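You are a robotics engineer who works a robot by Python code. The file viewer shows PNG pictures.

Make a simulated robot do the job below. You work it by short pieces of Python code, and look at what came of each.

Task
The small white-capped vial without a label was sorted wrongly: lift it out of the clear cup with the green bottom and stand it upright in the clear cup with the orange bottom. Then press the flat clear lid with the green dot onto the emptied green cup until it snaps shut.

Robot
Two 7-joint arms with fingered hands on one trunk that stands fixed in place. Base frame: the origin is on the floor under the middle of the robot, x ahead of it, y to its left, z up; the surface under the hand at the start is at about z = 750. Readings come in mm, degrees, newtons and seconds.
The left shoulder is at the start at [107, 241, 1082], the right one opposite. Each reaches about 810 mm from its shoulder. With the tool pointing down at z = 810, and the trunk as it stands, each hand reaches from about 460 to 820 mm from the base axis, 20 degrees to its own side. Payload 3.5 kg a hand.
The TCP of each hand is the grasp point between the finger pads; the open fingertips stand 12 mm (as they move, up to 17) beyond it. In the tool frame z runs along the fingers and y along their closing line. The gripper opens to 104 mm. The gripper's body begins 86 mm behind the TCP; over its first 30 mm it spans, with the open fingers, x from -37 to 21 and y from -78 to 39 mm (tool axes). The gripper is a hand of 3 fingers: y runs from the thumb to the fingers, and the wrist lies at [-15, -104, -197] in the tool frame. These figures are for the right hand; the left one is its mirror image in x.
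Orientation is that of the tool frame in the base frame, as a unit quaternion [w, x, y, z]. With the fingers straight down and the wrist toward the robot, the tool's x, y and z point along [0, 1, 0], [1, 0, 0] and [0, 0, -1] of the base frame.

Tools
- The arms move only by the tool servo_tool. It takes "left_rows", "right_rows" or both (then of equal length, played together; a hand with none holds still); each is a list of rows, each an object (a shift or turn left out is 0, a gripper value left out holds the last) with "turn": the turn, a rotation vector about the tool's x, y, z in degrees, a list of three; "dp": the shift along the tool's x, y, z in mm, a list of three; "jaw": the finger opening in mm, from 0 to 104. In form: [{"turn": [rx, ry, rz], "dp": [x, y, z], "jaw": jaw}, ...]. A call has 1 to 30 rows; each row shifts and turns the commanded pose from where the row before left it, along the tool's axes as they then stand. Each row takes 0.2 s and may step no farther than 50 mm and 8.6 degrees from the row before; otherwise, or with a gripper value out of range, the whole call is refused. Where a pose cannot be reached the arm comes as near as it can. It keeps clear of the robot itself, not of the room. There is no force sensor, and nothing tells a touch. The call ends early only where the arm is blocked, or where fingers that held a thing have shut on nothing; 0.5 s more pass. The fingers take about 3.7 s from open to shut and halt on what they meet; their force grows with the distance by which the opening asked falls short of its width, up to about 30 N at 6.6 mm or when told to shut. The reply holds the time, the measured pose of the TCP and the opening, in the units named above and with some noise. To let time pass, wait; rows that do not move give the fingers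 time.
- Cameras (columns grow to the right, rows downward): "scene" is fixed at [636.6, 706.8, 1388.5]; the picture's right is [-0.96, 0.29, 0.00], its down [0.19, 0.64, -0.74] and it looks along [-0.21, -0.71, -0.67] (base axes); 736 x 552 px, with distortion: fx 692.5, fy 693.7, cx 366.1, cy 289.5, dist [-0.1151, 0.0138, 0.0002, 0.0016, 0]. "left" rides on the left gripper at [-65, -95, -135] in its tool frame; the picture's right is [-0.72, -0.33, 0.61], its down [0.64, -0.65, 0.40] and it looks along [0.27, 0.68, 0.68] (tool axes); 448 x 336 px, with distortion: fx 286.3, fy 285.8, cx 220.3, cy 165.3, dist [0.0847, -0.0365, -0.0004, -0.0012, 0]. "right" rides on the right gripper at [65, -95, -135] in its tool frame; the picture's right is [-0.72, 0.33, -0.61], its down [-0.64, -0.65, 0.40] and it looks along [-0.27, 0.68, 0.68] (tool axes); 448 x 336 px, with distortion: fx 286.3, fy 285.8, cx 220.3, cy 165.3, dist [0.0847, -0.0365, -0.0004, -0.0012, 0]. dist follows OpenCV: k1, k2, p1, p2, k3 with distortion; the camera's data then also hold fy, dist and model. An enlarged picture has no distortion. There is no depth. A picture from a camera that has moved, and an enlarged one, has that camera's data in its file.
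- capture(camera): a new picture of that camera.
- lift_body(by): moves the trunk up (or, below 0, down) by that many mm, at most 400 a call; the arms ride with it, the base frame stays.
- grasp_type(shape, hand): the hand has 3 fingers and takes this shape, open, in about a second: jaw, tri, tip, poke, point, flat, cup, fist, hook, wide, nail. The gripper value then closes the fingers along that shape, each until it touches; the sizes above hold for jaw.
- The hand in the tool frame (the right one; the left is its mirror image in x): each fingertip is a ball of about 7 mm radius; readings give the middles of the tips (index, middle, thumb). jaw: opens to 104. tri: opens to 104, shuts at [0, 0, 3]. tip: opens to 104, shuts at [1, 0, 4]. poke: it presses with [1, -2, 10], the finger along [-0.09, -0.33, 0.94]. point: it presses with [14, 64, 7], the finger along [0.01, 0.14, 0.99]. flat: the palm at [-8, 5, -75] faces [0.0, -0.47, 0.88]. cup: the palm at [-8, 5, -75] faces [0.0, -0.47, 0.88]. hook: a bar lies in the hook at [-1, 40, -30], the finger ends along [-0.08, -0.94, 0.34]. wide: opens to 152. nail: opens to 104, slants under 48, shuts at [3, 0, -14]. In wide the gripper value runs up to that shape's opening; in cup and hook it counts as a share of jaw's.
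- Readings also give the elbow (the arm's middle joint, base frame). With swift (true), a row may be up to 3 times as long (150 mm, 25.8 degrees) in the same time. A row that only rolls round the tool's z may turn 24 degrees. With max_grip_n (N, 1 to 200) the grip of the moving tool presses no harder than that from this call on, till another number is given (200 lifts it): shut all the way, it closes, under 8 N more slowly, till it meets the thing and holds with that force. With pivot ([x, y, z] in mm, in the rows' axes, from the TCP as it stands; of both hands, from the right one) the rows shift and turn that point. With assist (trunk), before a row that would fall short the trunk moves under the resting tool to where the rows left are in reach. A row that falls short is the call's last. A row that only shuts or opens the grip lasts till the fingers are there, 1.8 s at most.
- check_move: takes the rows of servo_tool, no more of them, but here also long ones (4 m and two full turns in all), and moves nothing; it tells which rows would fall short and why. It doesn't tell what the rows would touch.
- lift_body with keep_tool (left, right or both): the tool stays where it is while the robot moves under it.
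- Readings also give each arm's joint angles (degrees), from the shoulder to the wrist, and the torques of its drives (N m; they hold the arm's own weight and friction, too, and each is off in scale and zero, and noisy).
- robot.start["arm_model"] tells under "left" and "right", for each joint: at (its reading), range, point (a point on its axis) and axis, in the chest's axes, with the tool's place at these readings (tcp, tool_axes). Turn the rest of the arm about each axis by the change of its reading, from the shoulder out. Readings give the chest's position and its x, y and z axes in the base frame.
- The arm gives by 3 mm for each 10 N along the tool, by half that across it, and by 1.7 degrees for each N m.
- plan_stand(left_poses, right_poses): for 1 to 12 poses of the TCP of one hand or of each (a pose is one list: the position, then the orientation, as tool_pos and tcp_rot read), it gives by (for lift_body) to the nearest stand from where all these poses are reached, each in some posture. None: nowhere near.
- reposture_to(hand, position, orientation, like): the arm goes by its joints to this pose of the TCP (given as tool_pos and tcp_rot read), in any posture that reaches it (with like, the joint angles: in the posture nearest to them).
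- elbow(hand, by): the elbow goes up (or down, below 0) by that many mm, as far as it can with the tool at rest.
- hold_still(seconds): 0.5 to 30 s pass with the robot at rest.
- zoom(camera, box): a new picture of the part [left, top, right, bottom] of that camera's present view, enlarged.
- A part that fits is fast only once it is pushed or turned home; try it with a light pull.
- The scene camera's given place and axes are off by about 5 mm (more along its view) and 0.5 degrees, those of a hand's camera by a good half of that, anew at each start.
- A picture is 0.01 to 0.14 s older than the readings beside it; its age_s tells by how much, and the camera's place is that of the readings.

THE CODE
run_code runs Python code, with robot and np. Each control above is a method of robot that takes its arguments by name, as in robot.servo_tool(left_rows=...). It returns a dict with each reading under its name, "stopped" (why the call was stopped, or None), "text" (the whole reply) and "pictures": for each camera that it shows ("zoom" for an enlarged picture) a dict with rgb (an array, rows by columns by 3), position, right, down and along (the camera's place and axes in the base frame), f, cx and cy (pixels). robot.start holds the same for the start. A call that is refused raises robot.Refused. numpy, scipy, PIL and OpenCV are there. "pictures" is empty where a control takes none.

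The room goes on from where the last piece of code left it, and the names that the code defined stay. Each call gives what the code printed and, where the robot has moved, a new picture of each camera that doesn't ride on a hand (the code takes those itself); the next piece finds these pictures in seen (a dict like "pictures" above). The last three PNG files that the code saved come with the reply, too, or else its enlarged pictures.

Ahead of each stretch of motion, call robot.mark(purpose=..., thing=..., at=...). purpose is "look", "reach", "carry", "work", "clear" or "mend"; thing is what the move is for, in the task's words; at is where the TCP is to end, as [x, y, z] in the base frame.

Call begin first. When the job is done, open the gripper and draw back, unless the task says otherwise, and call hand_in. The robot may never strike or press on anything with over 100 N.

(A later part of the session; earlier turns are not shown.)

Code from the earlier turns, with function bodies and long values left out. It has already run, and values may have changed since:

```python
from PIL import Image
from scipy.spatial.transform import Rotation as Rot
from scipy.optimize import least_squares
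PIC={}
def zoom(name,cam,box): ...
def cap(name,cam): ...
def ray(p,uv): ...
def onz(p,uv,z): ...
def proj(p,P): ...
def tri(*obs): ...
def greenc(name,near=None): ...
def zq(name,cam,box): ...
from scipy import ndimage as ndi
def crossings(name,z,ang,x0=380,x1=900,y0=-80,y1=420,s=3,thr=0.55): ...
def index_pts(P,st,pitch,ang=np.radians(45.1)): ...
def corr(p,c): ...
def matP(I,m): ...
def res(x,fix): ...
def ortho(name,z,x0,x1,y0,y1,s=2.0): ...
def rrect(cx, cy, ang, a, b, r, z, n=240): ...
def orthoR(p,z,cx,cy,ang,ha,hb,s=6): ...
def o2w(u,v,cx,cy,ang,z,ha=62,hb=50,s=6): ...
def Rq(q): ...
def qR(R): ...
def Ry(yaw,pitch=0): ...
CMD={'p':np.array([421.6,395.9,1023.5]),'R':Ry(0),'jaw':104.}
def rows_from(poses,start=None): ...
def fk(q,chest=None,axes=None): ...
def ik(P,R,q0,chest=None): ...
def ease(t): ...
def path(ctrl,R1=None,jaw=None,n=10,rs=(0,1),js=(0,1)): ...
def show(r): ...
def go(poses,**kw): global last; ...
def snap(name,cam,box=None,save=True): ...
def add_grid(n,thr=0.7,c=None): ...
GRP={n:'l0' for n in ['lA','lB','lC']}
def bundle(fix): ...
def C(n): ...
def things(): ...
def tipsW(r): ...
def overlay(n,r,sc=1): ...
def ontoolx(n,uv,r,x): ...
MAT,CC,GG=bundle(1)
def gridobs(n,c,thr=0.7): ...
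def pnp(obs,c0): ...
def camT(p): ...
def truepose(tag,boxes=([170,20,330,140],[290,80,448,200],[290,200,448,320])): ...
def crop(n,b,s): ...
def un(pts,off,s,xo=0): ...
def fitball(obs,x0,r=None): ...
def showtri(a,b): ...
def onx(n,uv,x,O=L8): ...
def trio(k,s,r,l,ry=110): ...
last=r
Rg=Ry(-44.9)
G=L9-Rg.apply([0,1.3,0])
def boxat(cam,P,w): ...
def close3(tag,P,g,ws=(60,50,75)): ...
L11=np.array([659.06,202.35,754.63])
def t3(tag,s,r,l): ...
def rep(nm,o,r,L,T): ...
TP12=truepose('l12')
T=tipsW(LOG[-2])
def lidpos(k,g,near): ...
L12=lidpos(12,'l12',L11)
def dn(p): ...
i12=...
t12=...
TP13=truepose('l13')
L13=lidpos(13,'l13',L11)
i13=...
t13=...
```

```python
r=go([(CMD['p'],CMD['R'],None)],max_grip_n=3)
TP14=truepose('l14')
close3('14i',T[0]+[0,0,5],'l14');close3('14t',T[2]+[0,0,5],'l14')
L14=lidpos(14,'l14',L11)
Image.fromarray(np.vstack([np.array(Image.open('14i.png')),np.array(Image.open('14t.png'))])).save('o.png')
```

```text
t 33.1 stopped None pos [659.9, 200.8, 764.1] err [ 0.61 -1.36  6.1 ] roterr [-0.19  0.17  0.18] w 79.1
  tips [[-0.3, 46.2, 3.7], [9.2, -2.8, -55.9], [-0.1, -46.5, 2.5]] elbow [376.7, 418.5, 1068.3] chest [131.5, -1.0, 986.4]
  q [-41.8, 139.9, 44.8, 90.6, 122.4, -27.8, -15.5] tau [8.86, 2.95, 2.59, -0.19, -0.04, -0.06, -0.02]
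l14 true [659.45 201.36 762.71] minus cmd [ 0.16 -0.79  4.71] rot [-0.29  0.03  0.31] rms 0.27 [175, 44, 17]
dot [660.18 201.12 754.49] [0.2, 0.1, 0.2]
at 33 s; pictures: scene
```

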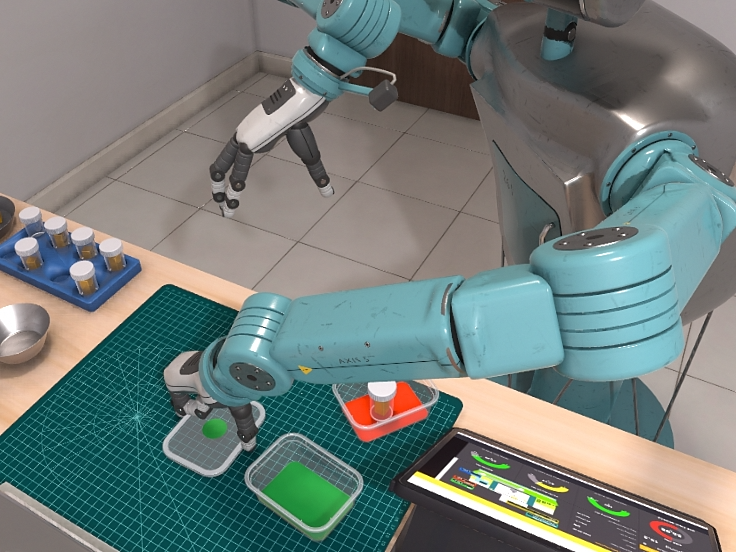

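View /workdir/runs/start0/o.png

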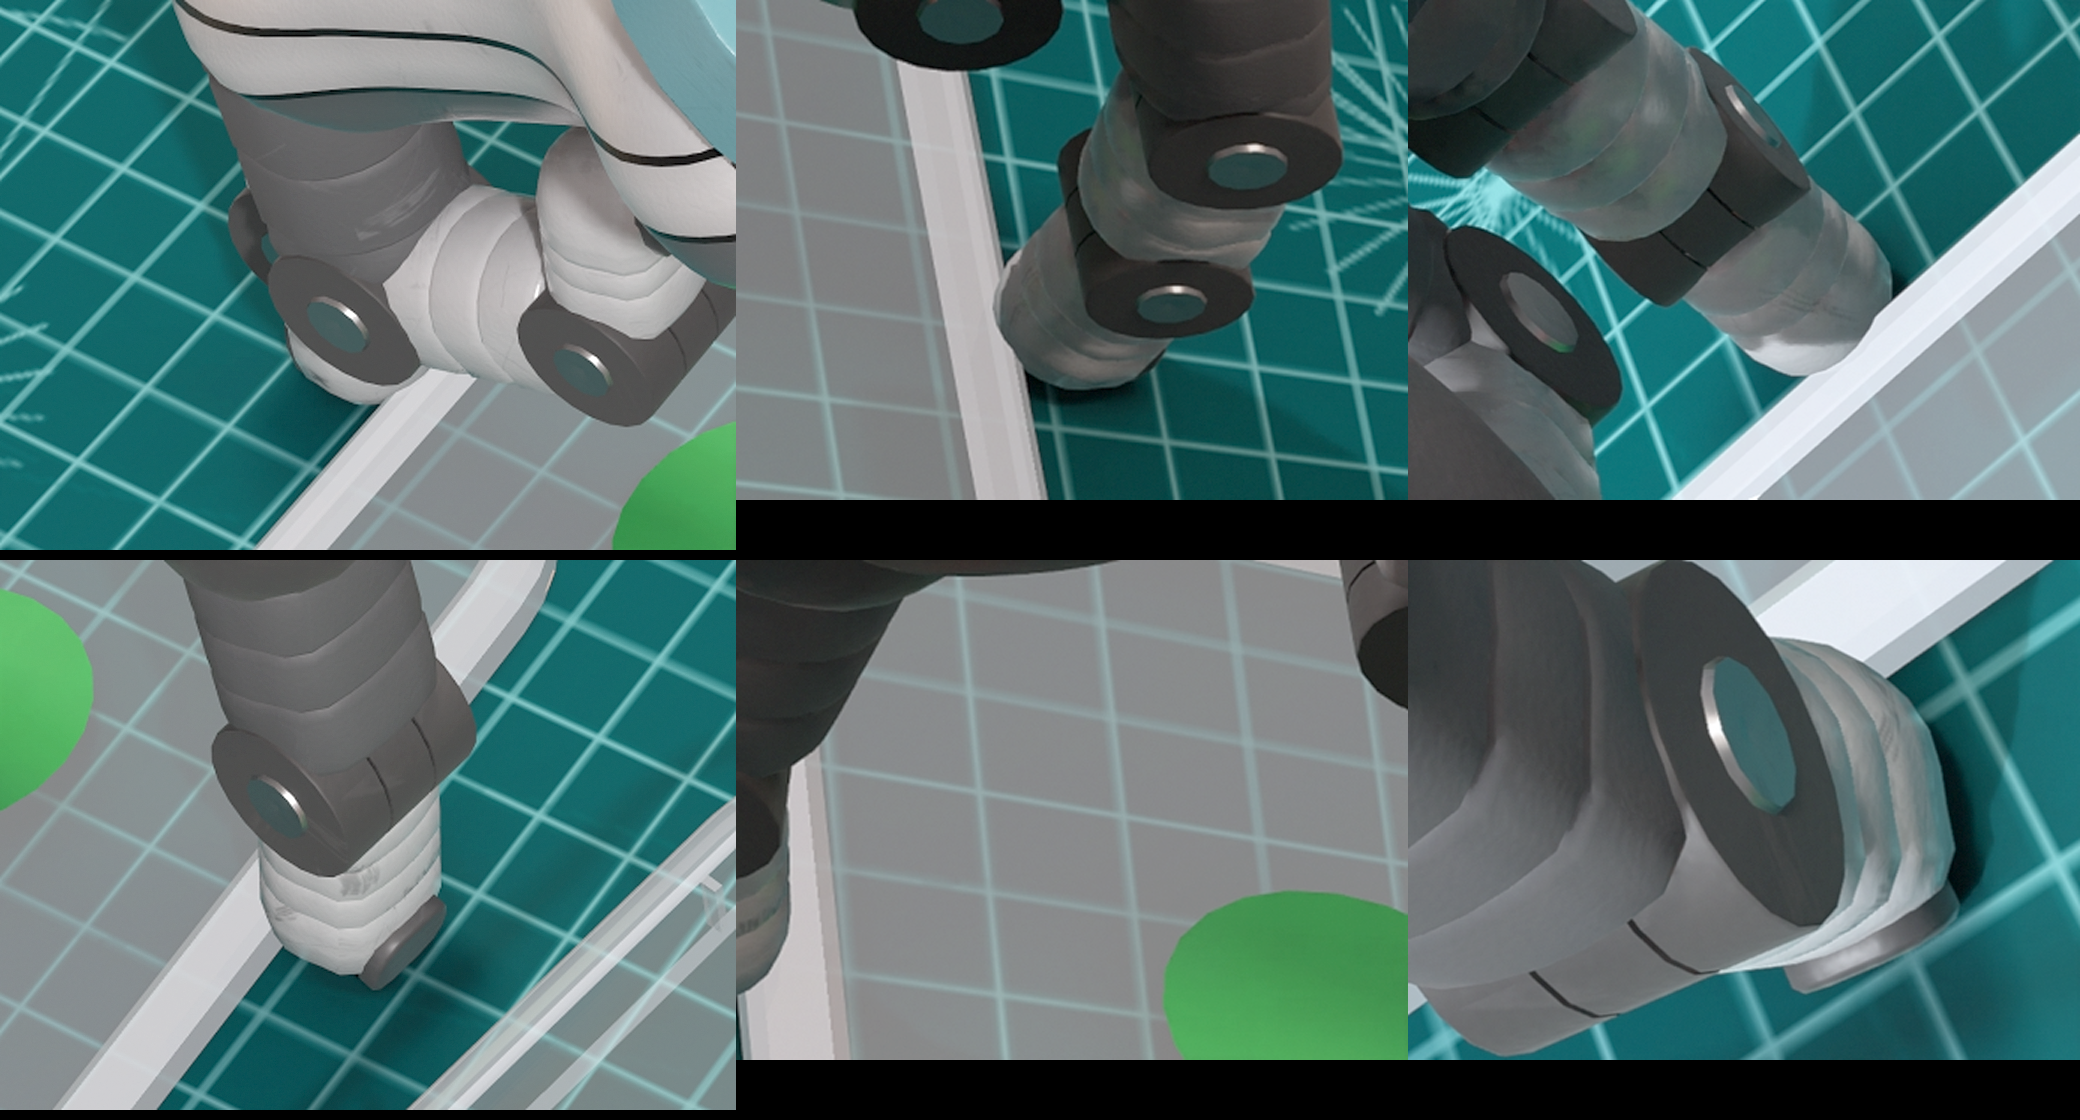

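```python
robot.mark(purpose='carry',thing='flat clear lid with the green dot',at=[582,315,799])
r=go(path([[G[0],G[1],772]],n=4))
TP15=truepose('l15')
L15=lidpos(15,'l15',L14+[0,0,8])
print(TP14[1].inv().apply(L14-TP14[0]),TP15[1].inv().apply(L15-TP15[0]))
snap('s15z','scene',[165,375,285,475]);snap('l15z','left',[90,80,370,336]);GRP['l15z']='l15';snap('r15z','right',[0,30,140,135]);GRP['r15z']='r9'
```

```text
t 34.6 stopped stopped in row 4 (left hand): the held thing left the tool; the commanded pose is now the measured one pos [658.8, 201.5, 771.8] err [-0.49 -0.66 -0.2 ] roterr [-0.11 -0.04  0.18] w 71.1
  tips [[0.1, 41.6, 3.8], [9.0, -3.1, -47.1], [-0.2, -42.2, 2.4]] elbow [375.1, 421.1, 1075.8] chest [132.3, -0.1, 985.7]
  q [-40.7, 139.5, 45.2, 90.8, 122.7, -29.3, -15.5] tau [12.01, 2.34, 5.22, -1.52, 0.12, 0.57, 0.01]
l15 true [659.22 202.43 772.23] minus cmd [-0.07  0.27  0.23] rot [-0.16 -0.06  0.32] rms 0.26 [182, 47, 18]
dot [660.39 201.58 754.51] [0.2, 0.1, 0.2]
[0.35 0.65 8.23] [ 0.25  1.37 17.72]
at 35 s; pictures: scene, s15z.png, l15z.png, r15z.png
```

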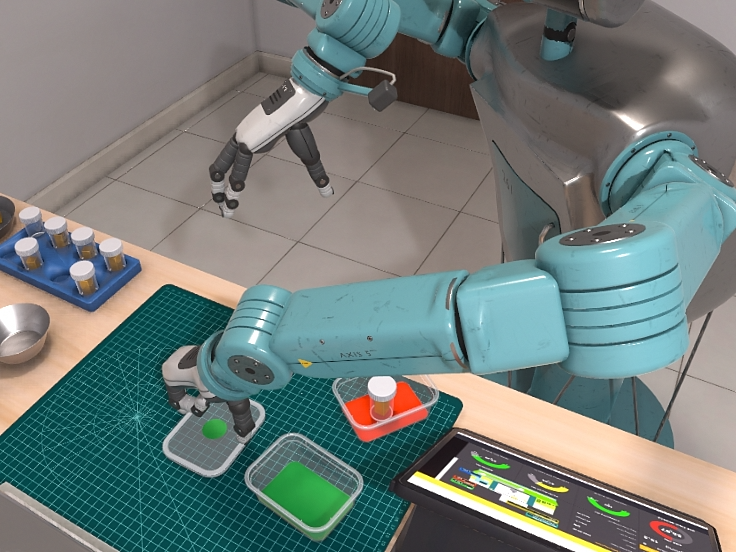

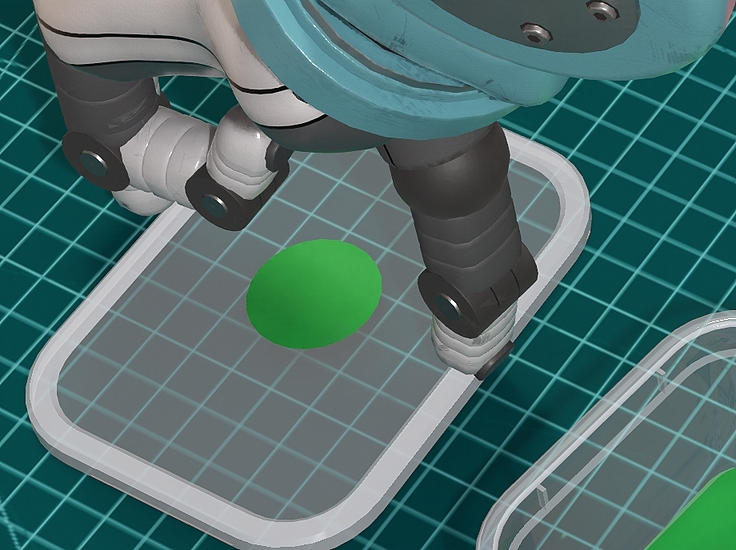

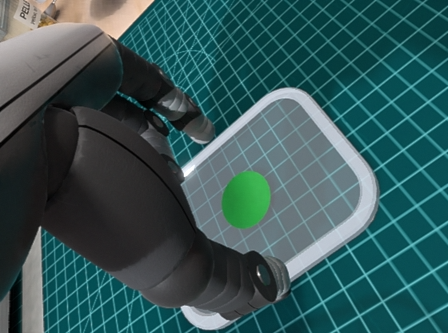

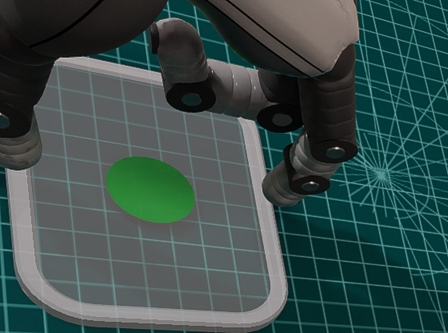

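```python
CMD['p']=TP15[0].copy()
snap('sE1','scene',[380,505,440,550]);snap('sE2','scene',[425,382,485,427])
snap('r15','right',None,False);GRP['r15']='r9'
snap('s15','scene',None,False)
im=np.hstack([orthoR(C(n),751,540,100,-44.9,220,170,2.2) for n in ['s15','r15']])
Image.fromarray(im).save('o.png')
```

```text
at 35 s; pictures: sE1.png, sE2.png, o.png
```

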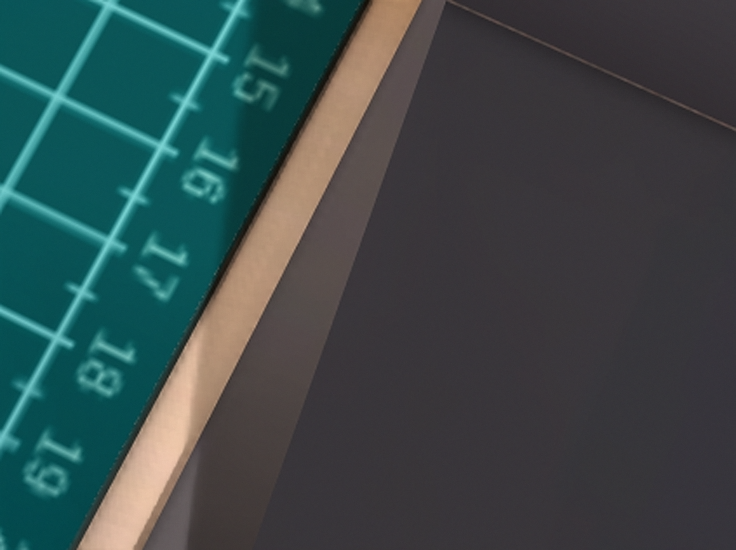

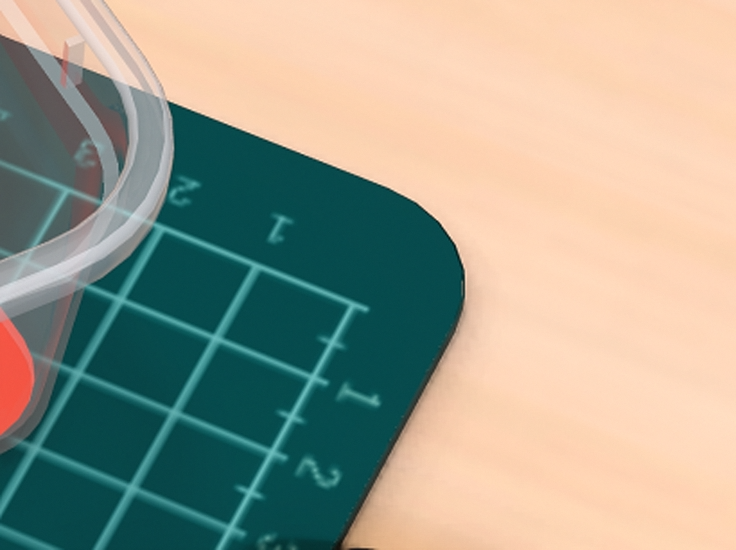

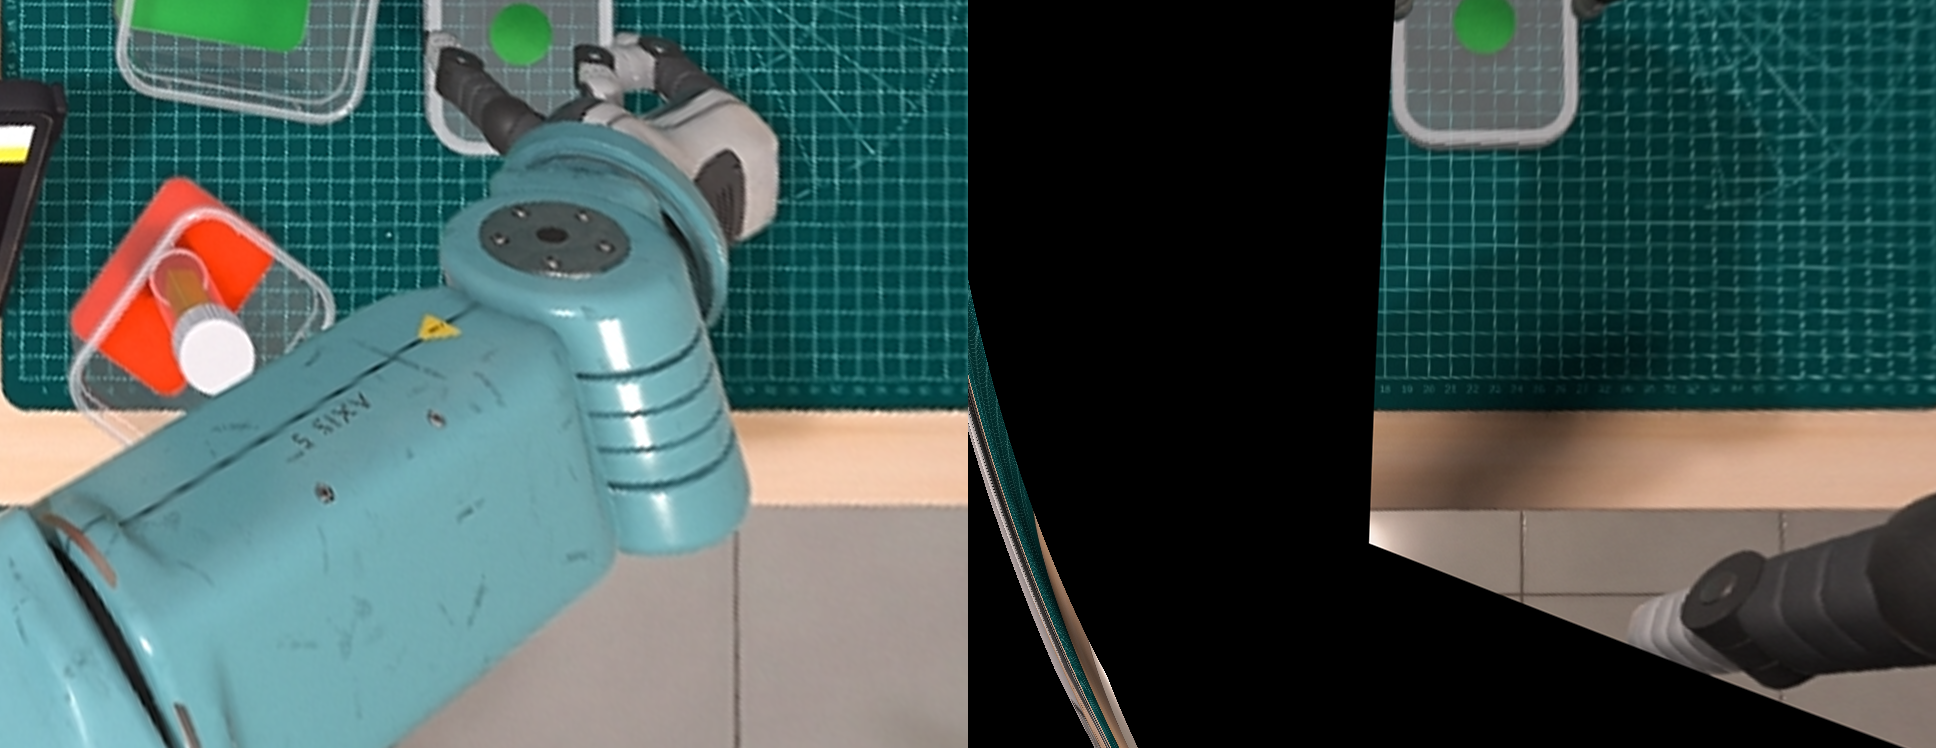

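```python
u45=np.array([np.cos(np.radians(MAT[3])),np.sin(np.radians(MAT[3])),0]);v135=np.array([-u45[1],u45[0],0])
def profile(n,P0,dirn,along,half,L,step=0.04):
    s=np.arange(-half,half,step);acc=0
    for a in np.linspace(-L,L,41):
        uv=proj(C(n),P0+a*along+s[:,None]*dirn)
        acc=acc+np.stack([ndi.map_coordinates(PIC[n]['rgb'][...,k].astype(float),[uv[:,1],uv[:,0]],order=1) for k in range(3)],1)
    return s,acc/41
P0=onz(C('sE1'),(135,440),MAT[2]);s,pr=profile('sE1',P0,v135,u45,1.2,6,0.08)
print(np.c_[s,pr].round(2));o=C('sE1')['position'];print('ratio',(o-P0)@v135/(o-P0)[2])
snap('rE','right',[0,190,150,320]);GRP['rE']='r9'
snap('sE3','scene',[130,255,220,325])
```

```text
[[ -1.2    5.89  74.73  77.78]
 [ -1.12   5.86  74.69  77.77]
 [ -1.04   5.89  74.79  77.86]
 [ -0.96   5.68  74.38  77.26]
 [ -0.88   6.46  73.06  75.88]
 [ -0.8   12.37  72.97  75.09]
 [ -0.72  23.5   73.85  74.88]
 [ -0.64  30.83  70.42  70.39]
 [ -0.56  33.33  64.46  63.63]
 [ -0.48  35.62  59.48  57.99]
 [ -0.4   38.42  55.03  52.77]
 [ -0.32  40.61  51.45  48.4 ]
 [ -0.24  39.2   46.2   42.27]
 [ -0.16  44.53  46.62  40.64]
 [ -0.08  81.09  74.7   64.83]
 [  0.   136.58 120.12 105.44]
 [  0.08 166.44 142.83 124.42]
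 [  0.16 170.37 143.55 123.27]
 [  0.24 172.16 144.15 123.26]
 [  0.32 178.01 149.18 127.87]
 [  0.4  184.79 154.99 133.25]
 [  0.48 191.37 160.53 138.46]
 [  0.56 196.94 165.16 142.78]
 [  0.64 201.76 169.16 146.46]
 [  0.72 205.41 172.14 148.97]
 [  0.8  208.32 174.6  150.85]
 [  0.88 210.83 176.82 152.54]
 [  0.96 212.77 178.33 153.82]
 [  1.04 214.52 179.6  155.08]
 [  1.12 216.11 180.9  156.21]]
ratio 0.21288820784430082
at 35 s; pictures: rE.png, sE3.png
```

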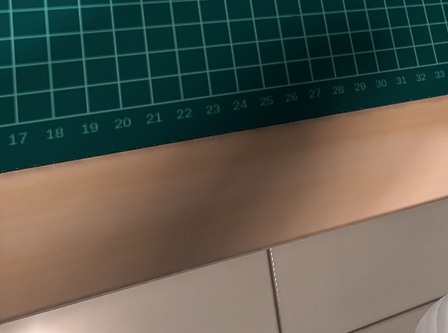

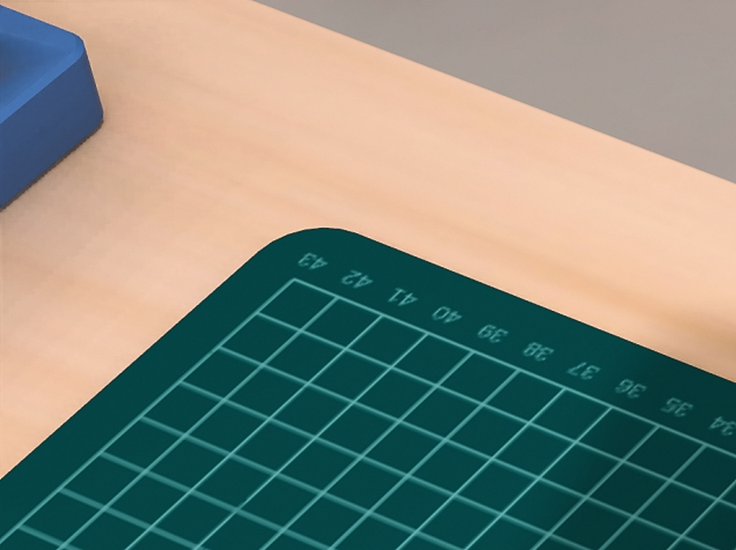

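```python
for n,uv in [('rE',(100,155)),('rE',(300,122)),('sE3',(500,290)),('sE2',(300,152))]: print('mat edge',onz(C(n),uv,MAT[2])@u45)
for n,uv in [('rE',(200,266)),('rE',(400,216)),('sE3',(500,94))]: print('table edge',onz(C(n),uv,MAT[2]-3)@u45)
print('lid',L15@u45)
EDGE=onz(C('sE3'),(500,290),MAT[2])@u45
G=L15-Rg.apply([0.7,0.8,0]);G[2]=761
GE=G-u45*(L15@u45-EDGE+8.5);print(G,GE)
W=[(G,-44.9),(GE,-44.9),(GE-[0,0,5],-44.9),(GE+[0,0,30],-44.9),([582,315,820],35.5),([582,315,795],35.5)]
print(robot.check_move(left_rows=rows_from([(P,Ry(y),None) for P,y in W]))['text'])
```

```text
mat edge 435.0477071189323
mat edge 434.2041294936785
mat edge 435.57948340759134
mat edge 435.4317103919011
table edge 390.16979507520404
table edge 387.6846520904856
table edge 390.40104421301766
lid 608.9344376437407
[659.33 201.65 761.  ] [530.96  72.84 761.  ]
every row is in reach
left fingertips at the last pose, as now bent (base frame): [[617.0, 339.0, 791.0], [574.0, 320.0, 842.0], [548.0, 291.0, 792.0]]
at 35 s; pictures: scene
```

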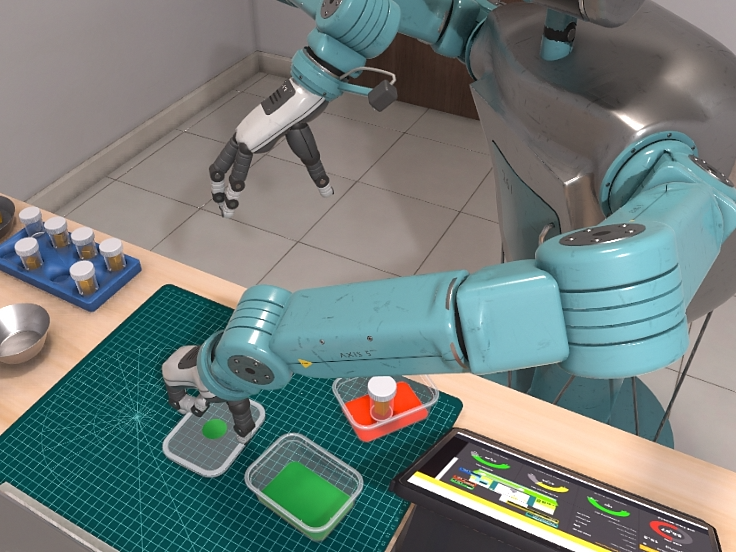

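```python
robot.mark(purpose='mend',thing='flat clear lid with the green dot',at=[float(v) for v in GE])
CMD['jaw']=71
p0=CMD['p'].copy()
ps=[(p0,Rg,78),(p0+(G-p0)*0.1,Rg,84),(p0+(G-p0)*0.35,Rg,90),(p0+(G-p0)*0.7,Rg,None),(p0+(G-p0)*0.92,Rg,None),(G,Rg,None),(G,Rg,74),(G,Rg,None)]
r=go(ps,max_grip_n=3)
TP16=truepose('l16');L16=lidpos(16,'l16',L15);print(TP16[1].inv().apply(L16-TP16[0]))
if r['stopped'] is None and r['left_width']>75.5:
    r=go(path([GE+22*u45],n=14))
snap('l17','left');snap('r17','right')
```

```text
t 36.7 stopped None pos [660.5, 201.9, 762.2] err [1.17 0.25 1.2 ] roterr [-0.11 -0.04  0.18] w 93.4
  tips [[-0.4, 52.0, 4.2], [8.5, -3.8, -52.1], [0.9, -53.4, 3.0]] elbow [378.7, 422.3, 1070.8] chest [132.0, -0.1, 985.8]
  q [-41.9, 139.8, 44.9, 90.7, 122.1, -27.9, -15.3] tau [11.08, 3.17, 4.38, -0.95, 0.04, 0.37, -0.03]
l16 true [659.11 201.27 761.92] minus cmd [-0.21 -0.38  0.92] rot [-0.19 -0.04  0.29] rms 0.27 [173, 43, 16]
dot [660.36 201.62 754.55] [0.2, 0.1, 0.2]
[1.14 0.61 7.37]
t 40.0 stopped None pos [546.8, 90.5, 762.9] err [0.31 2.08 1.9 ] roterr [-0.03  0.36  0.28] w 94.3
  tips [[1.4, 47.8, 4.5], [9.2, -3.7, -53.7], [1.9, -49.0, 4.2]] elbow [383.3, 406.5, 1075.3] chest [132.4, -0.0, 985.2]
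  q [-42.0, 141.8, 54.5, 120.2, 69.6, -34.5, 48.6] tau [7.88, 3.37, 4.18, 0.79, 0.21, 0.69, 0.12]
at 40 s; pictures: scene, l17.png, r17.png
```

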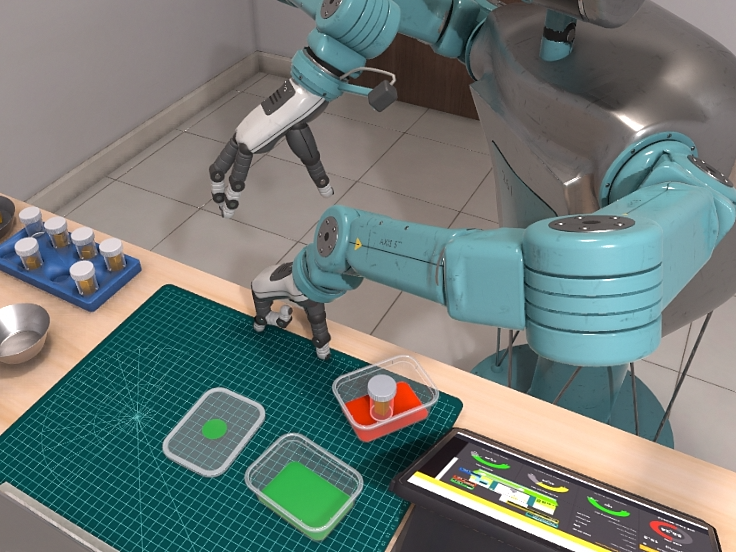

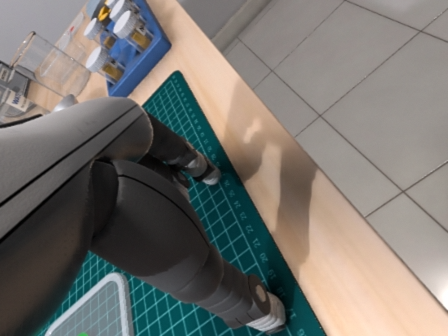

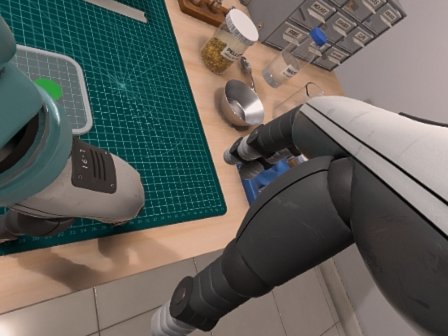

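```python
snap('s18z','scene',[155,378,280,486],False)
L18=onz(C('s18z'),greenc('s18z',(360,258))[0],754.65);print(L18,L18@u45)
snap('s18g','scene',[235,425,375,545],False)
Image.fromarray(np.hstack([orthoR(C('s18z'),754.65,L18[0],L18[1],45,62,50,6),orthoR(C('s18g'),789.43,581.86,315.46,-54.52,62,50,6)])).save('o.png')
snap('s18m','scene',[0,370,240,550],False);print(pnp([gridobs('s18m',CC['scene'])],CC['scene']),CC['scene'])
```

```text
[660.53 201.43 754.65] 608.9310780271591
(array([ 0.33, -3.66,  7.41,  0.31,  0.24,  0.22]), np.float64(0.18244702287928213)) [-0.12 -4.02  7.19  0.29  0.27  0.19]
at 40 s; pictures: o.png
```

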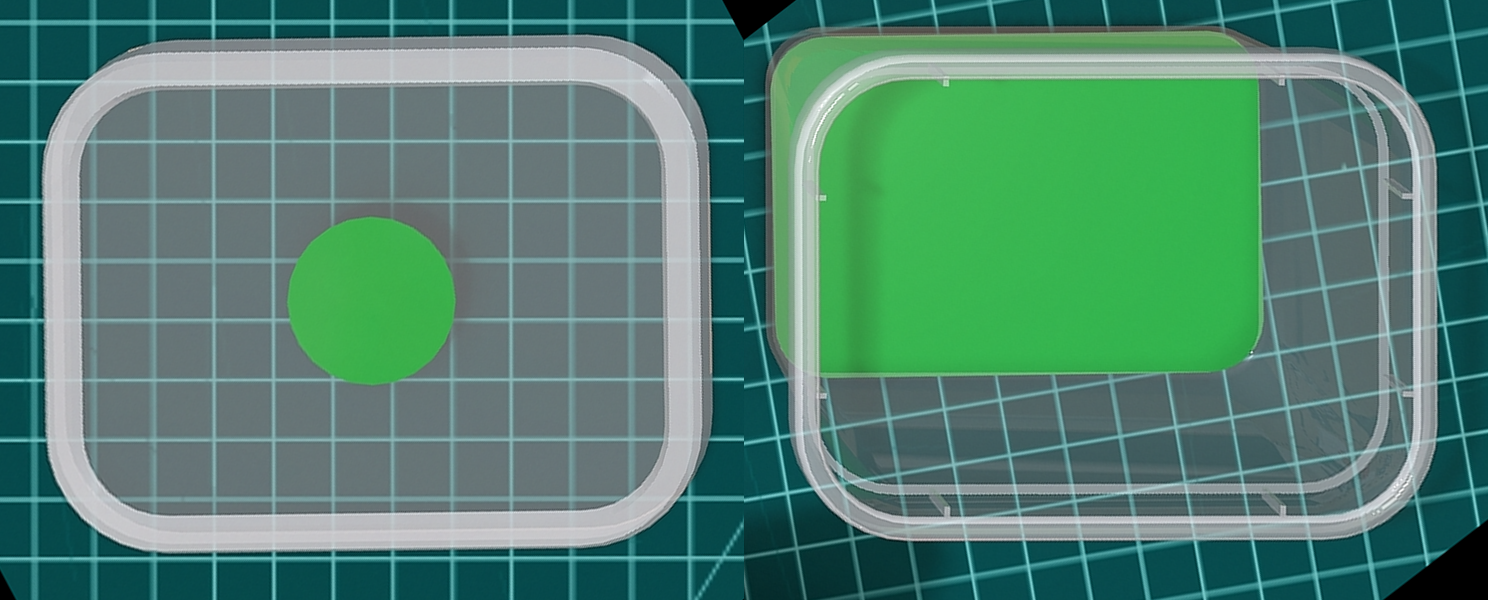

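```python
GRP['l0']='l0'
su=[onz(C('l0'),uv,751)@u45 for uv in [(273,62),(250,158)]];print('scale front u',su)
assert min(su)>735
B=L18+66*u45-Rg.apply([0,0.3,0]);B[2]=762.8
up=np.array([0,0,1.])
ps=path([CMD['p']+up*18+u45*4,B+up*20+u45*3,B],Rg,50,n=13,js=(0.15,0.75))
print([(round(P@u45),round(P[2]),j) for P,_,j in ps])
c=robot.check_move(left_rows=rows_from(ps))['text'];print(c);assert c.startswith('every')
robot.mark(purpose='mend',thing='flat clear lid with the green dot',at=[float(v) for v in B])
r=go(ps,max_grip_n=10)
TP19=truepose('l19');L19=lidpos(19,'l19',L18);print(TP19[1].inv().apply(L19-TP19[0]))
snap('s19z','scene',[135,395,275,505]);snap('l19z','left',[110,80,420,336]);GRP['l19z']='l19';snap('r19z','right',[0,0,140,105]);GRP['r19z']='r9'
```

```text
scale front u [np.float64(807.9399118296226), np.float64(798.0978948206483)]
[(450, 764, None), (460, 770, np.float64(73.84615384615384)), (476, 774, np.float64(70.76923076923077)), (498, 777, np.float64(67.6923076923077)), (522, 779, np.float64(64.61538461538461)), (549, 781, np.float64(61.53846153846153)), (576, 781, np.float64(58.46153846153847)), (603, 781, np.float64(55.38461538461539)), (628, 780, np.float64(52.30769230769231)), (649, 777, np.float64(50.0)), (666, 773, np.float64(50.0)), (674, 767, np.float64(50.0)), (675, 763, np.float64(50.0))]
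every row is in reach
left fingertips at the last pose, as now bent (base frame): [[742.0, 214.0, 758.0], [711.0, 257.0, 816.0], [674.0, 284.0, 759.0]]
t 42.8 stopped None pos [707.3, 248.3, 764.6] err [ 0.39 -0.09  1.8 ] roterr [-0.11 -0.04  0.43] w 49.5
  tips [[-0.3, 30.8, 4.0], [9.3, -3.5, -46.9], [-0.2, -33.1, 2.9]] elbow [383.4, 426.6, 1010.5] chest [132.3, 0.0, 985.2]
  q [-57.9, 136.7, 67.9, 72.0, 118.8, -44.2, -27.7] tau [11.79, 1.42, 4.97, -0.87, 0.17, 0.48, -0.03]
l19 true [706.99 248.85 765.05] minus cmd [0.09 0.45 2.25] rot [-0.09 -0.13  0.37] rms 0.18 [164, 13]
Traceback (most recent call last):
  File "code48", line 12, in <module>
    TP19=truepose('l19');L19=lidpos(19,'l19',L18);print(TP19[1].inv().apply(L19-TP19[0]))
                             ~~~~~~^^^^^^^^^^^^^^
  File "code37", line 11, in lidpos
    ob.append((C(n),greenc(n,proj(C(n),near)[0])[0]))
                    ~~~~~~^^^^^^^^^^^^^^^^^^^^^^
  File "code4", line 9, in greenc
    return es[0]
           ~~^^^
IndexError: list index out of range
at 43 s; pictures: scene, 261_zoom.png, 262_zoom.png, 264_zoom.png
```

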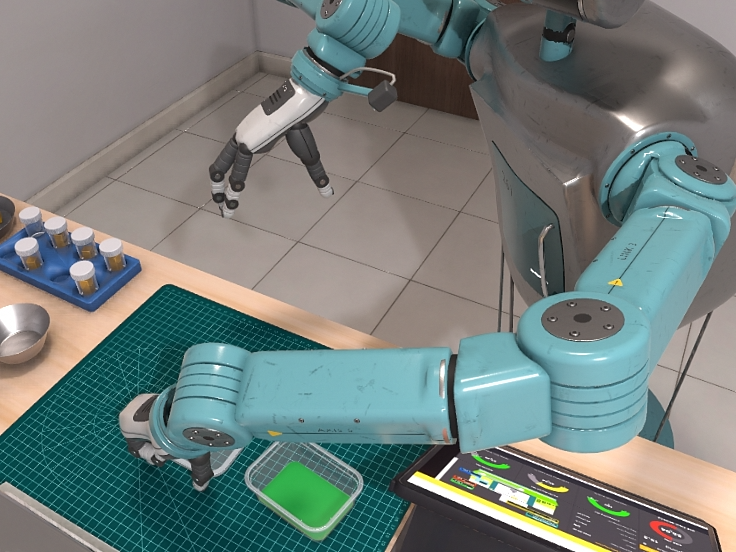

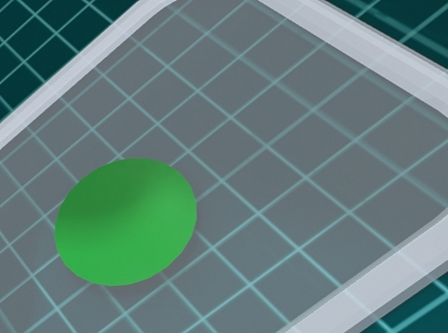

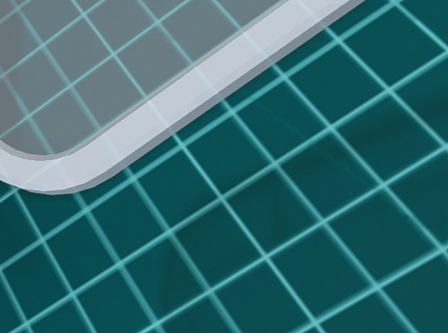

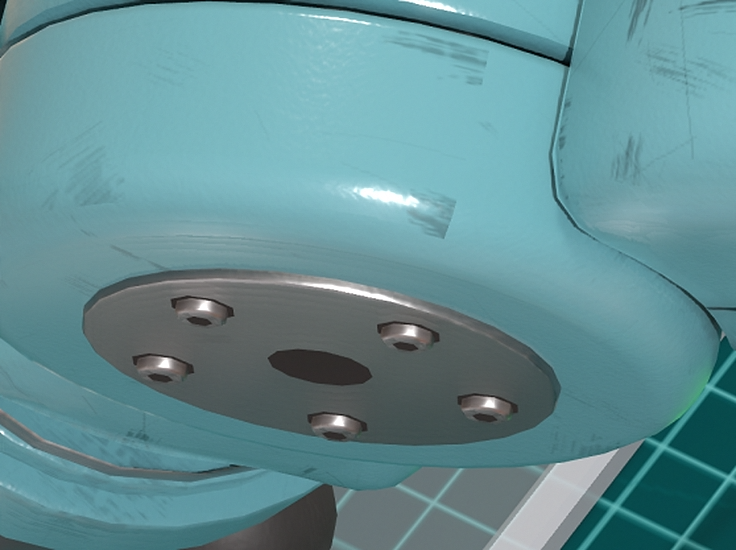

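```python
snap('l19z','left',[110,80,420,336]);GRP['l19z']='l19';snap('r19z','right',[0,0,140,105]);GRP['r19z']='r9'
L19=onz(C('l19z'),greenc('l19z',proj(C('l19z'),L18)[0])[0],754.65);print(L19,TP19[1].inv().apply(L19-TP19[0]))
T=tipsW(last);close3('19i',T[0]+[0,0,5],'l19');close3('19t',T[2]+[0,0,5],'l19')
Image.fromarray(np.vstack([np.array(Image.open('19i.png')),np.array(Image.open('19t.png'))])[:,80:]).save('o.png')
```

```text
[659.95 201.64 754.65] [-66.62   0.4   10.55]
at 43 s; pictures: l19z.png, r19z.png, o.png
```

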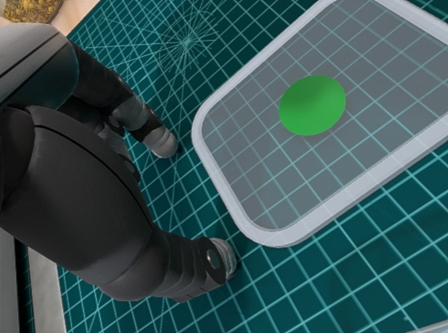

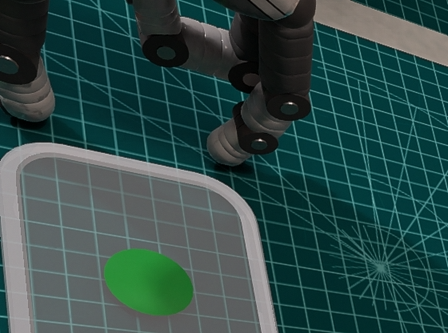

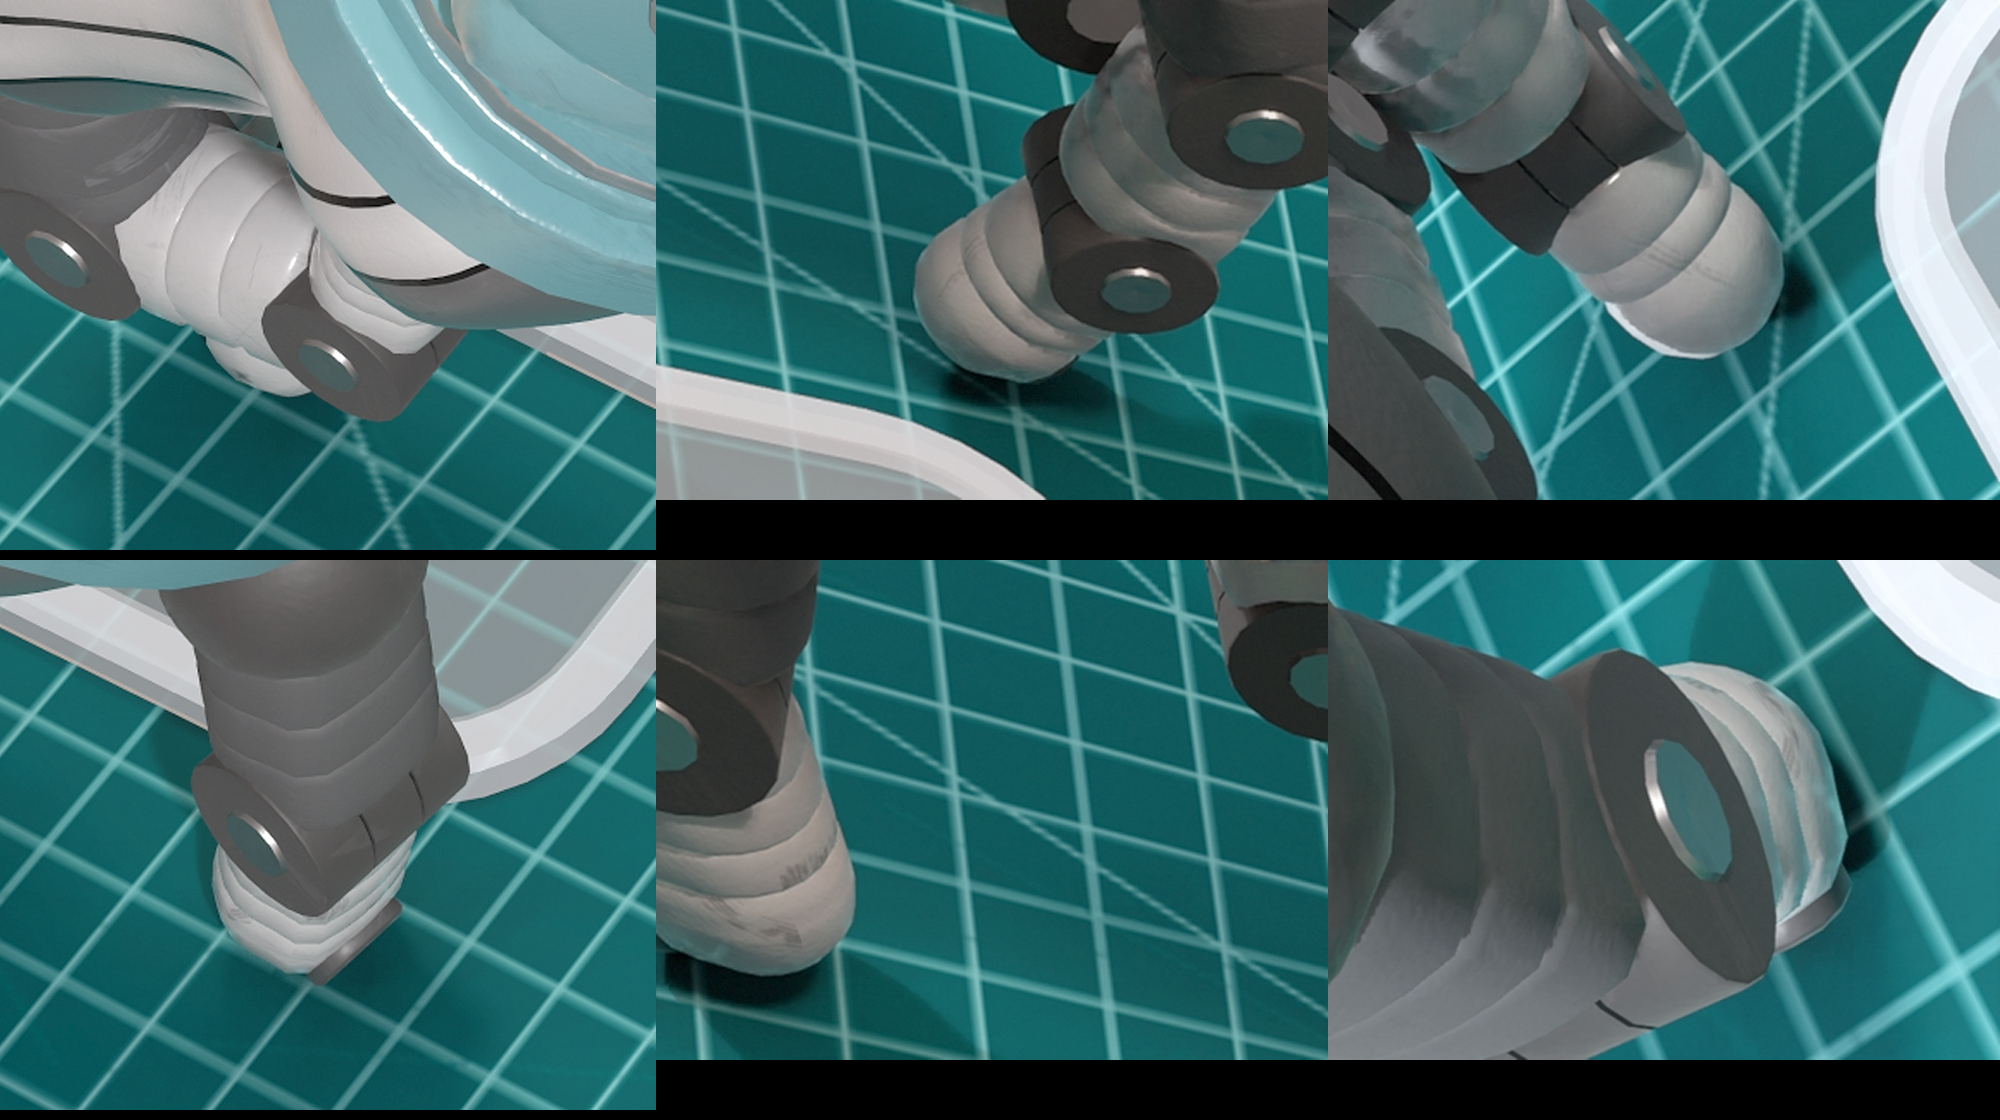

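```python
BE=B-u45*(B@u45-(427+58.5));BE[2]=762
robot.mark(purpose='mend',thing='flat clear lid with the green dot',at=[float(v) for v in BE])
B1=B-50*u45;B1[2]=761.8
r=go(path([B-8*u45-up*1.0,B1],n=6))
TP20=truepose('l20')
snap('l20z','left',[110,80,420,336]);GRP['l20z']='l20';snap('r20z','right',[0,25,140,130]);GRP['r20z']='r9'
L20=onz(C('l20z'),greenc('l20z',(305,115))[0],754.65);print(L20,TP20[1].inv().apply(L20-TP20[0]))
```

```text
t 44.3 stopped None pos [671.6, 211.7, 764.1] err [-0.01 -1.28  2.3 ] roterr [-0.15  0.06  0.33] w 50.0
  tips [[0.4, 32.3, 4.7], [9.3, -3.5, -46.9], [-0.2, -33.1, 2.9]] elbow [376.3, 437.3, 1031.0] chest [132.2, 0.0, 985.2]
  q [-52.4, 134.8, 62.0, 86.5, 110.8, -38.1, -13.1] tau [11.14, 1.98, 4.78, 0.07, 0.26, 0.21, 0.05]
l20 true [672.54 213.57 763.65] minus cmd [0.93 0.6  1.85] rot [-0.22  0.01  0.26] rms 0.21 [168, 13]
[632.87 172.45 754.65] [-57.13   1.15   8.99]
at 44 s; pictures: scene, l20z.png, r20z.png
```

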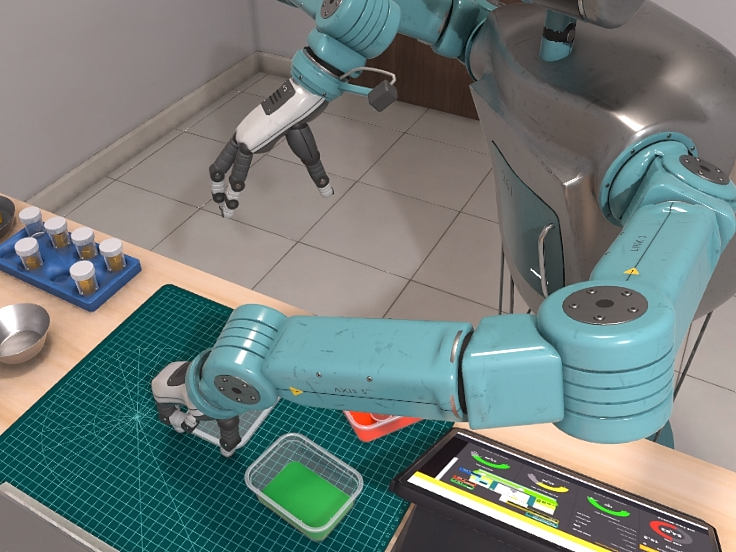

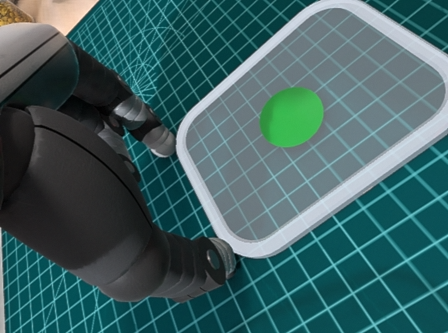

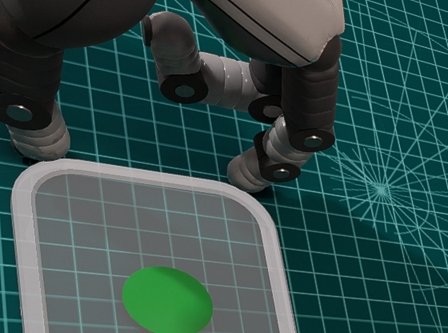

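```python
BE=B-u45*(B@u45-485.8);BE[2]=762
ps=path([BE],n=12)
c=robot.check_move(left_rows=rows_from(ps))['text'];assert c.startswith('every'),c
r=go(ps)
snap('l21','left');snap('s21z','scene',[215,265,365,380]);snap('r21','right')
```

```text
t 47.2 stopped None pos [573.7, 113.6, 763.7] err [ 0.29 -0.82  1.7 ] roterr [-0.41  0.08  0.33] w 50.1
  tips [[0.4, 32.3, 4.7], [9.1, -4.1, -48.4], [-0.2, -33.1, 2.9]] elbow [375.7, 419.4, 1070.6] chest [131.4, -0.6, 986.0]
  q [-42.6, 139.2, 53.9, 114.5, 78.3, -32.4, 35.7] tau [9.23, 2.69, 4.11, -0.38, 0.12, 0.22, 0.04]
at 47 s; pictures: scene, l21.png, s21z.png, r21.png
```

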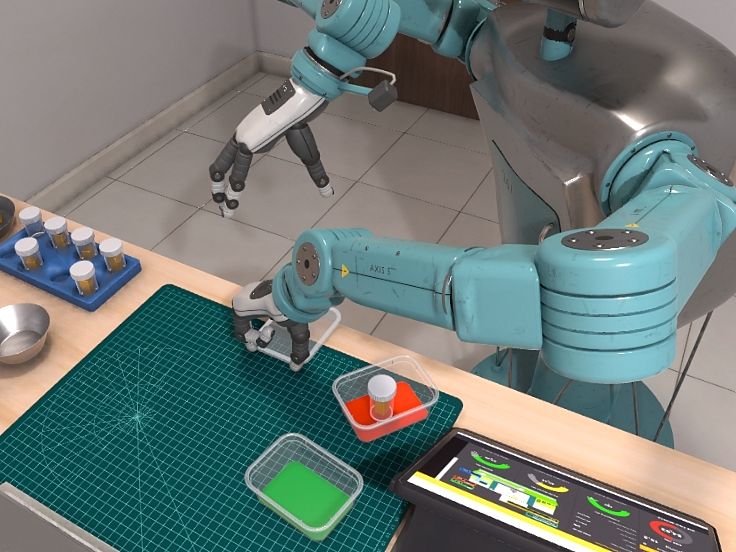

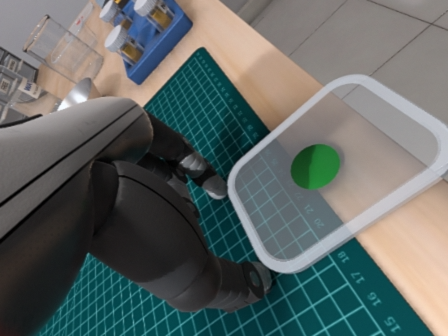

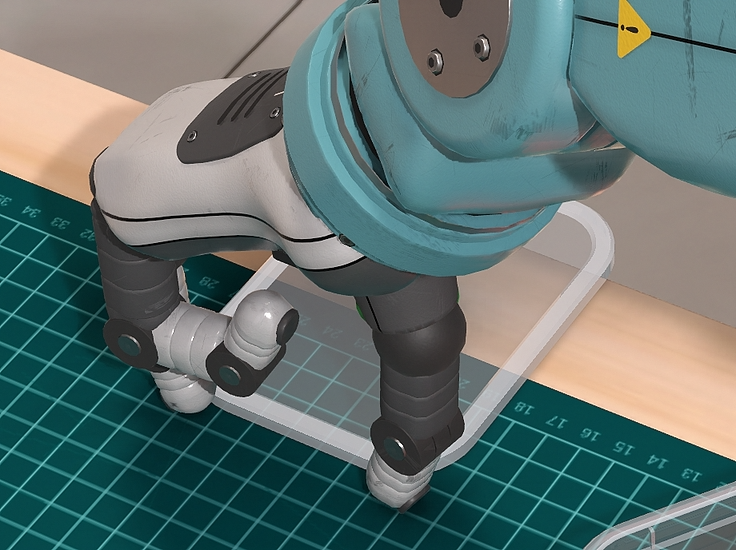

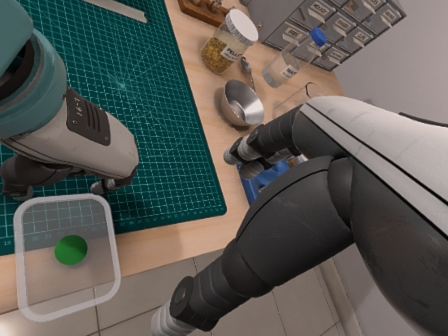

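```python
TP21=truepose('l21',([140,50,270,170],[130,210,290,336],[270,225,440,336]))
obs=[]
for n,b in [('r21A',[90,40,200,140]),('r21C',[130,120,240,225])]:
    snap(n,'right',b,False);obs.append(gridobs(n,CC['right']+GG['r9']))
c,e=pnp(obs,CC['right']);print(c-CC['right'],GG['r9'],e);GG['r9old']=GG['r9'].copy();GG['r9']=c-CC['right']
RP,RN=rrect(0,0,0,48.65,35.65,13.5,0)
def edgepts(n,P,N,half,thr=18):
    p=C(n);g=PIC[n]['rgb'][...,0].astype(float);H,W=g.shape;s=np.arange(-half-1.5,half+1.5,0.08);out=[]
    for i in range(len(P)):
        uv=proj(p,P[i]+s[:,None]*N[i])
        if uv.min()<1 or uv[:,0].max()>W-2 or uv[:,1].max()>H-2: continue
        v=ndi.map_coordinates(g,[uv[:,1],uv[:,0]],order=1);d=ndi.gaussian_filter1d(v,3,order=1);d[:18]=0;d[-18:]=0
        k=np.argmax(d)
        if k<18 or k>len(s)-19: continue
        if v[k+6:k+18].mean()-v[k-18:k-6].mean()<thr: continue
        out.append((i,uv[k]))
    return out
def fitlid(names,P0,R0_,halves=(3,1.5,0.8)):
    x=np.r_[P0,0,0,0]
    for half in halves:
        R=R0_*Rot.from_rotvec(x[3:]);I=[];O=[];D=[]
        for n in names:
            p=C(n)
            for i,uv in edgepts(n,R.apply(RP)+x[:3],R.apply(RN),half):
                o,d=ray(p,uv);I.append(i);O.append(o);D.append(d)
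        O=np.array(O);D=np.array(D)
        def f(x):
            Ri=(R0_*Rot.from_rotvec(x[3:])).inv();o=Ri.apply(O-x[:3]);d=Ri.apply(D);q=o-d*(o[:,2]/d[:,2])[:,None]
            return ((q-RP[I])*RN[I]).sum(1)
        s=least_squares(f,x,loss='cauchy',f_scale=0.25*half/0.8,x_scale=[1,1,1,.02,.02,.02]);x=s.x
    R=R0_*Rot.from_rotvec(x[3:]);print('lid',x[:3],'yaw,pitch,roll',R.as_euler('ZYX',degrees=True),'n',len(I),'mad',np.median(abs(s.fun)).round(3))
    return x[:3],R
Rz=lambda a,p=0:Rot.from_euler('ZY',[a,p],degrees=True)
fitlid(['s_lid','l_lid','r_lid'],[658.4,205.4,754.7],Rz(45))
snap('l21z','left',[200,65,448,285]);GRP['l21z']='l21';snap('r21z','right',[0,185,170,325]);GRP['r21z']='r9'
X=tri((C('l21z'),proj('l21z',onz('l21',(316,166),754))[0]),(C('r21z'),proj('r21z',onz('r21',(71,250),754))[0]));print(X)
LP21=fitlid(['s21z','l21z','r21z'],X[0],Rz(45,-3));print(LP21[0]@u45)
```

```text
l21 true [573.37 114.51 763.68] minus cmd [-0.04  0.09  1.68] rot [-0.28 -0.02  0.25] rms 0.11 [84, 18, 10]
[ 1.76 -0.96 -1.43 -0.02 -0.09 -0.01] [ 1.79 -0.85 -1.32  0.   -0.09 -0.01] 0.11780141320106297
lid [658.56 205.54 754.43] yaw,pitch,roll [45.05  0.27  0.05] n 468 mad 0.128
(array([533.58,  71.57, 754.47]), [0.3, 0.3])
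lid [534.14  71.89 754.58] yaw,pitch,roll [44.79 -0.19 -0.45] n 372 mad 0.156
427.9547521247225
at 47 s; pictures: l21z.png, r21z.png
```

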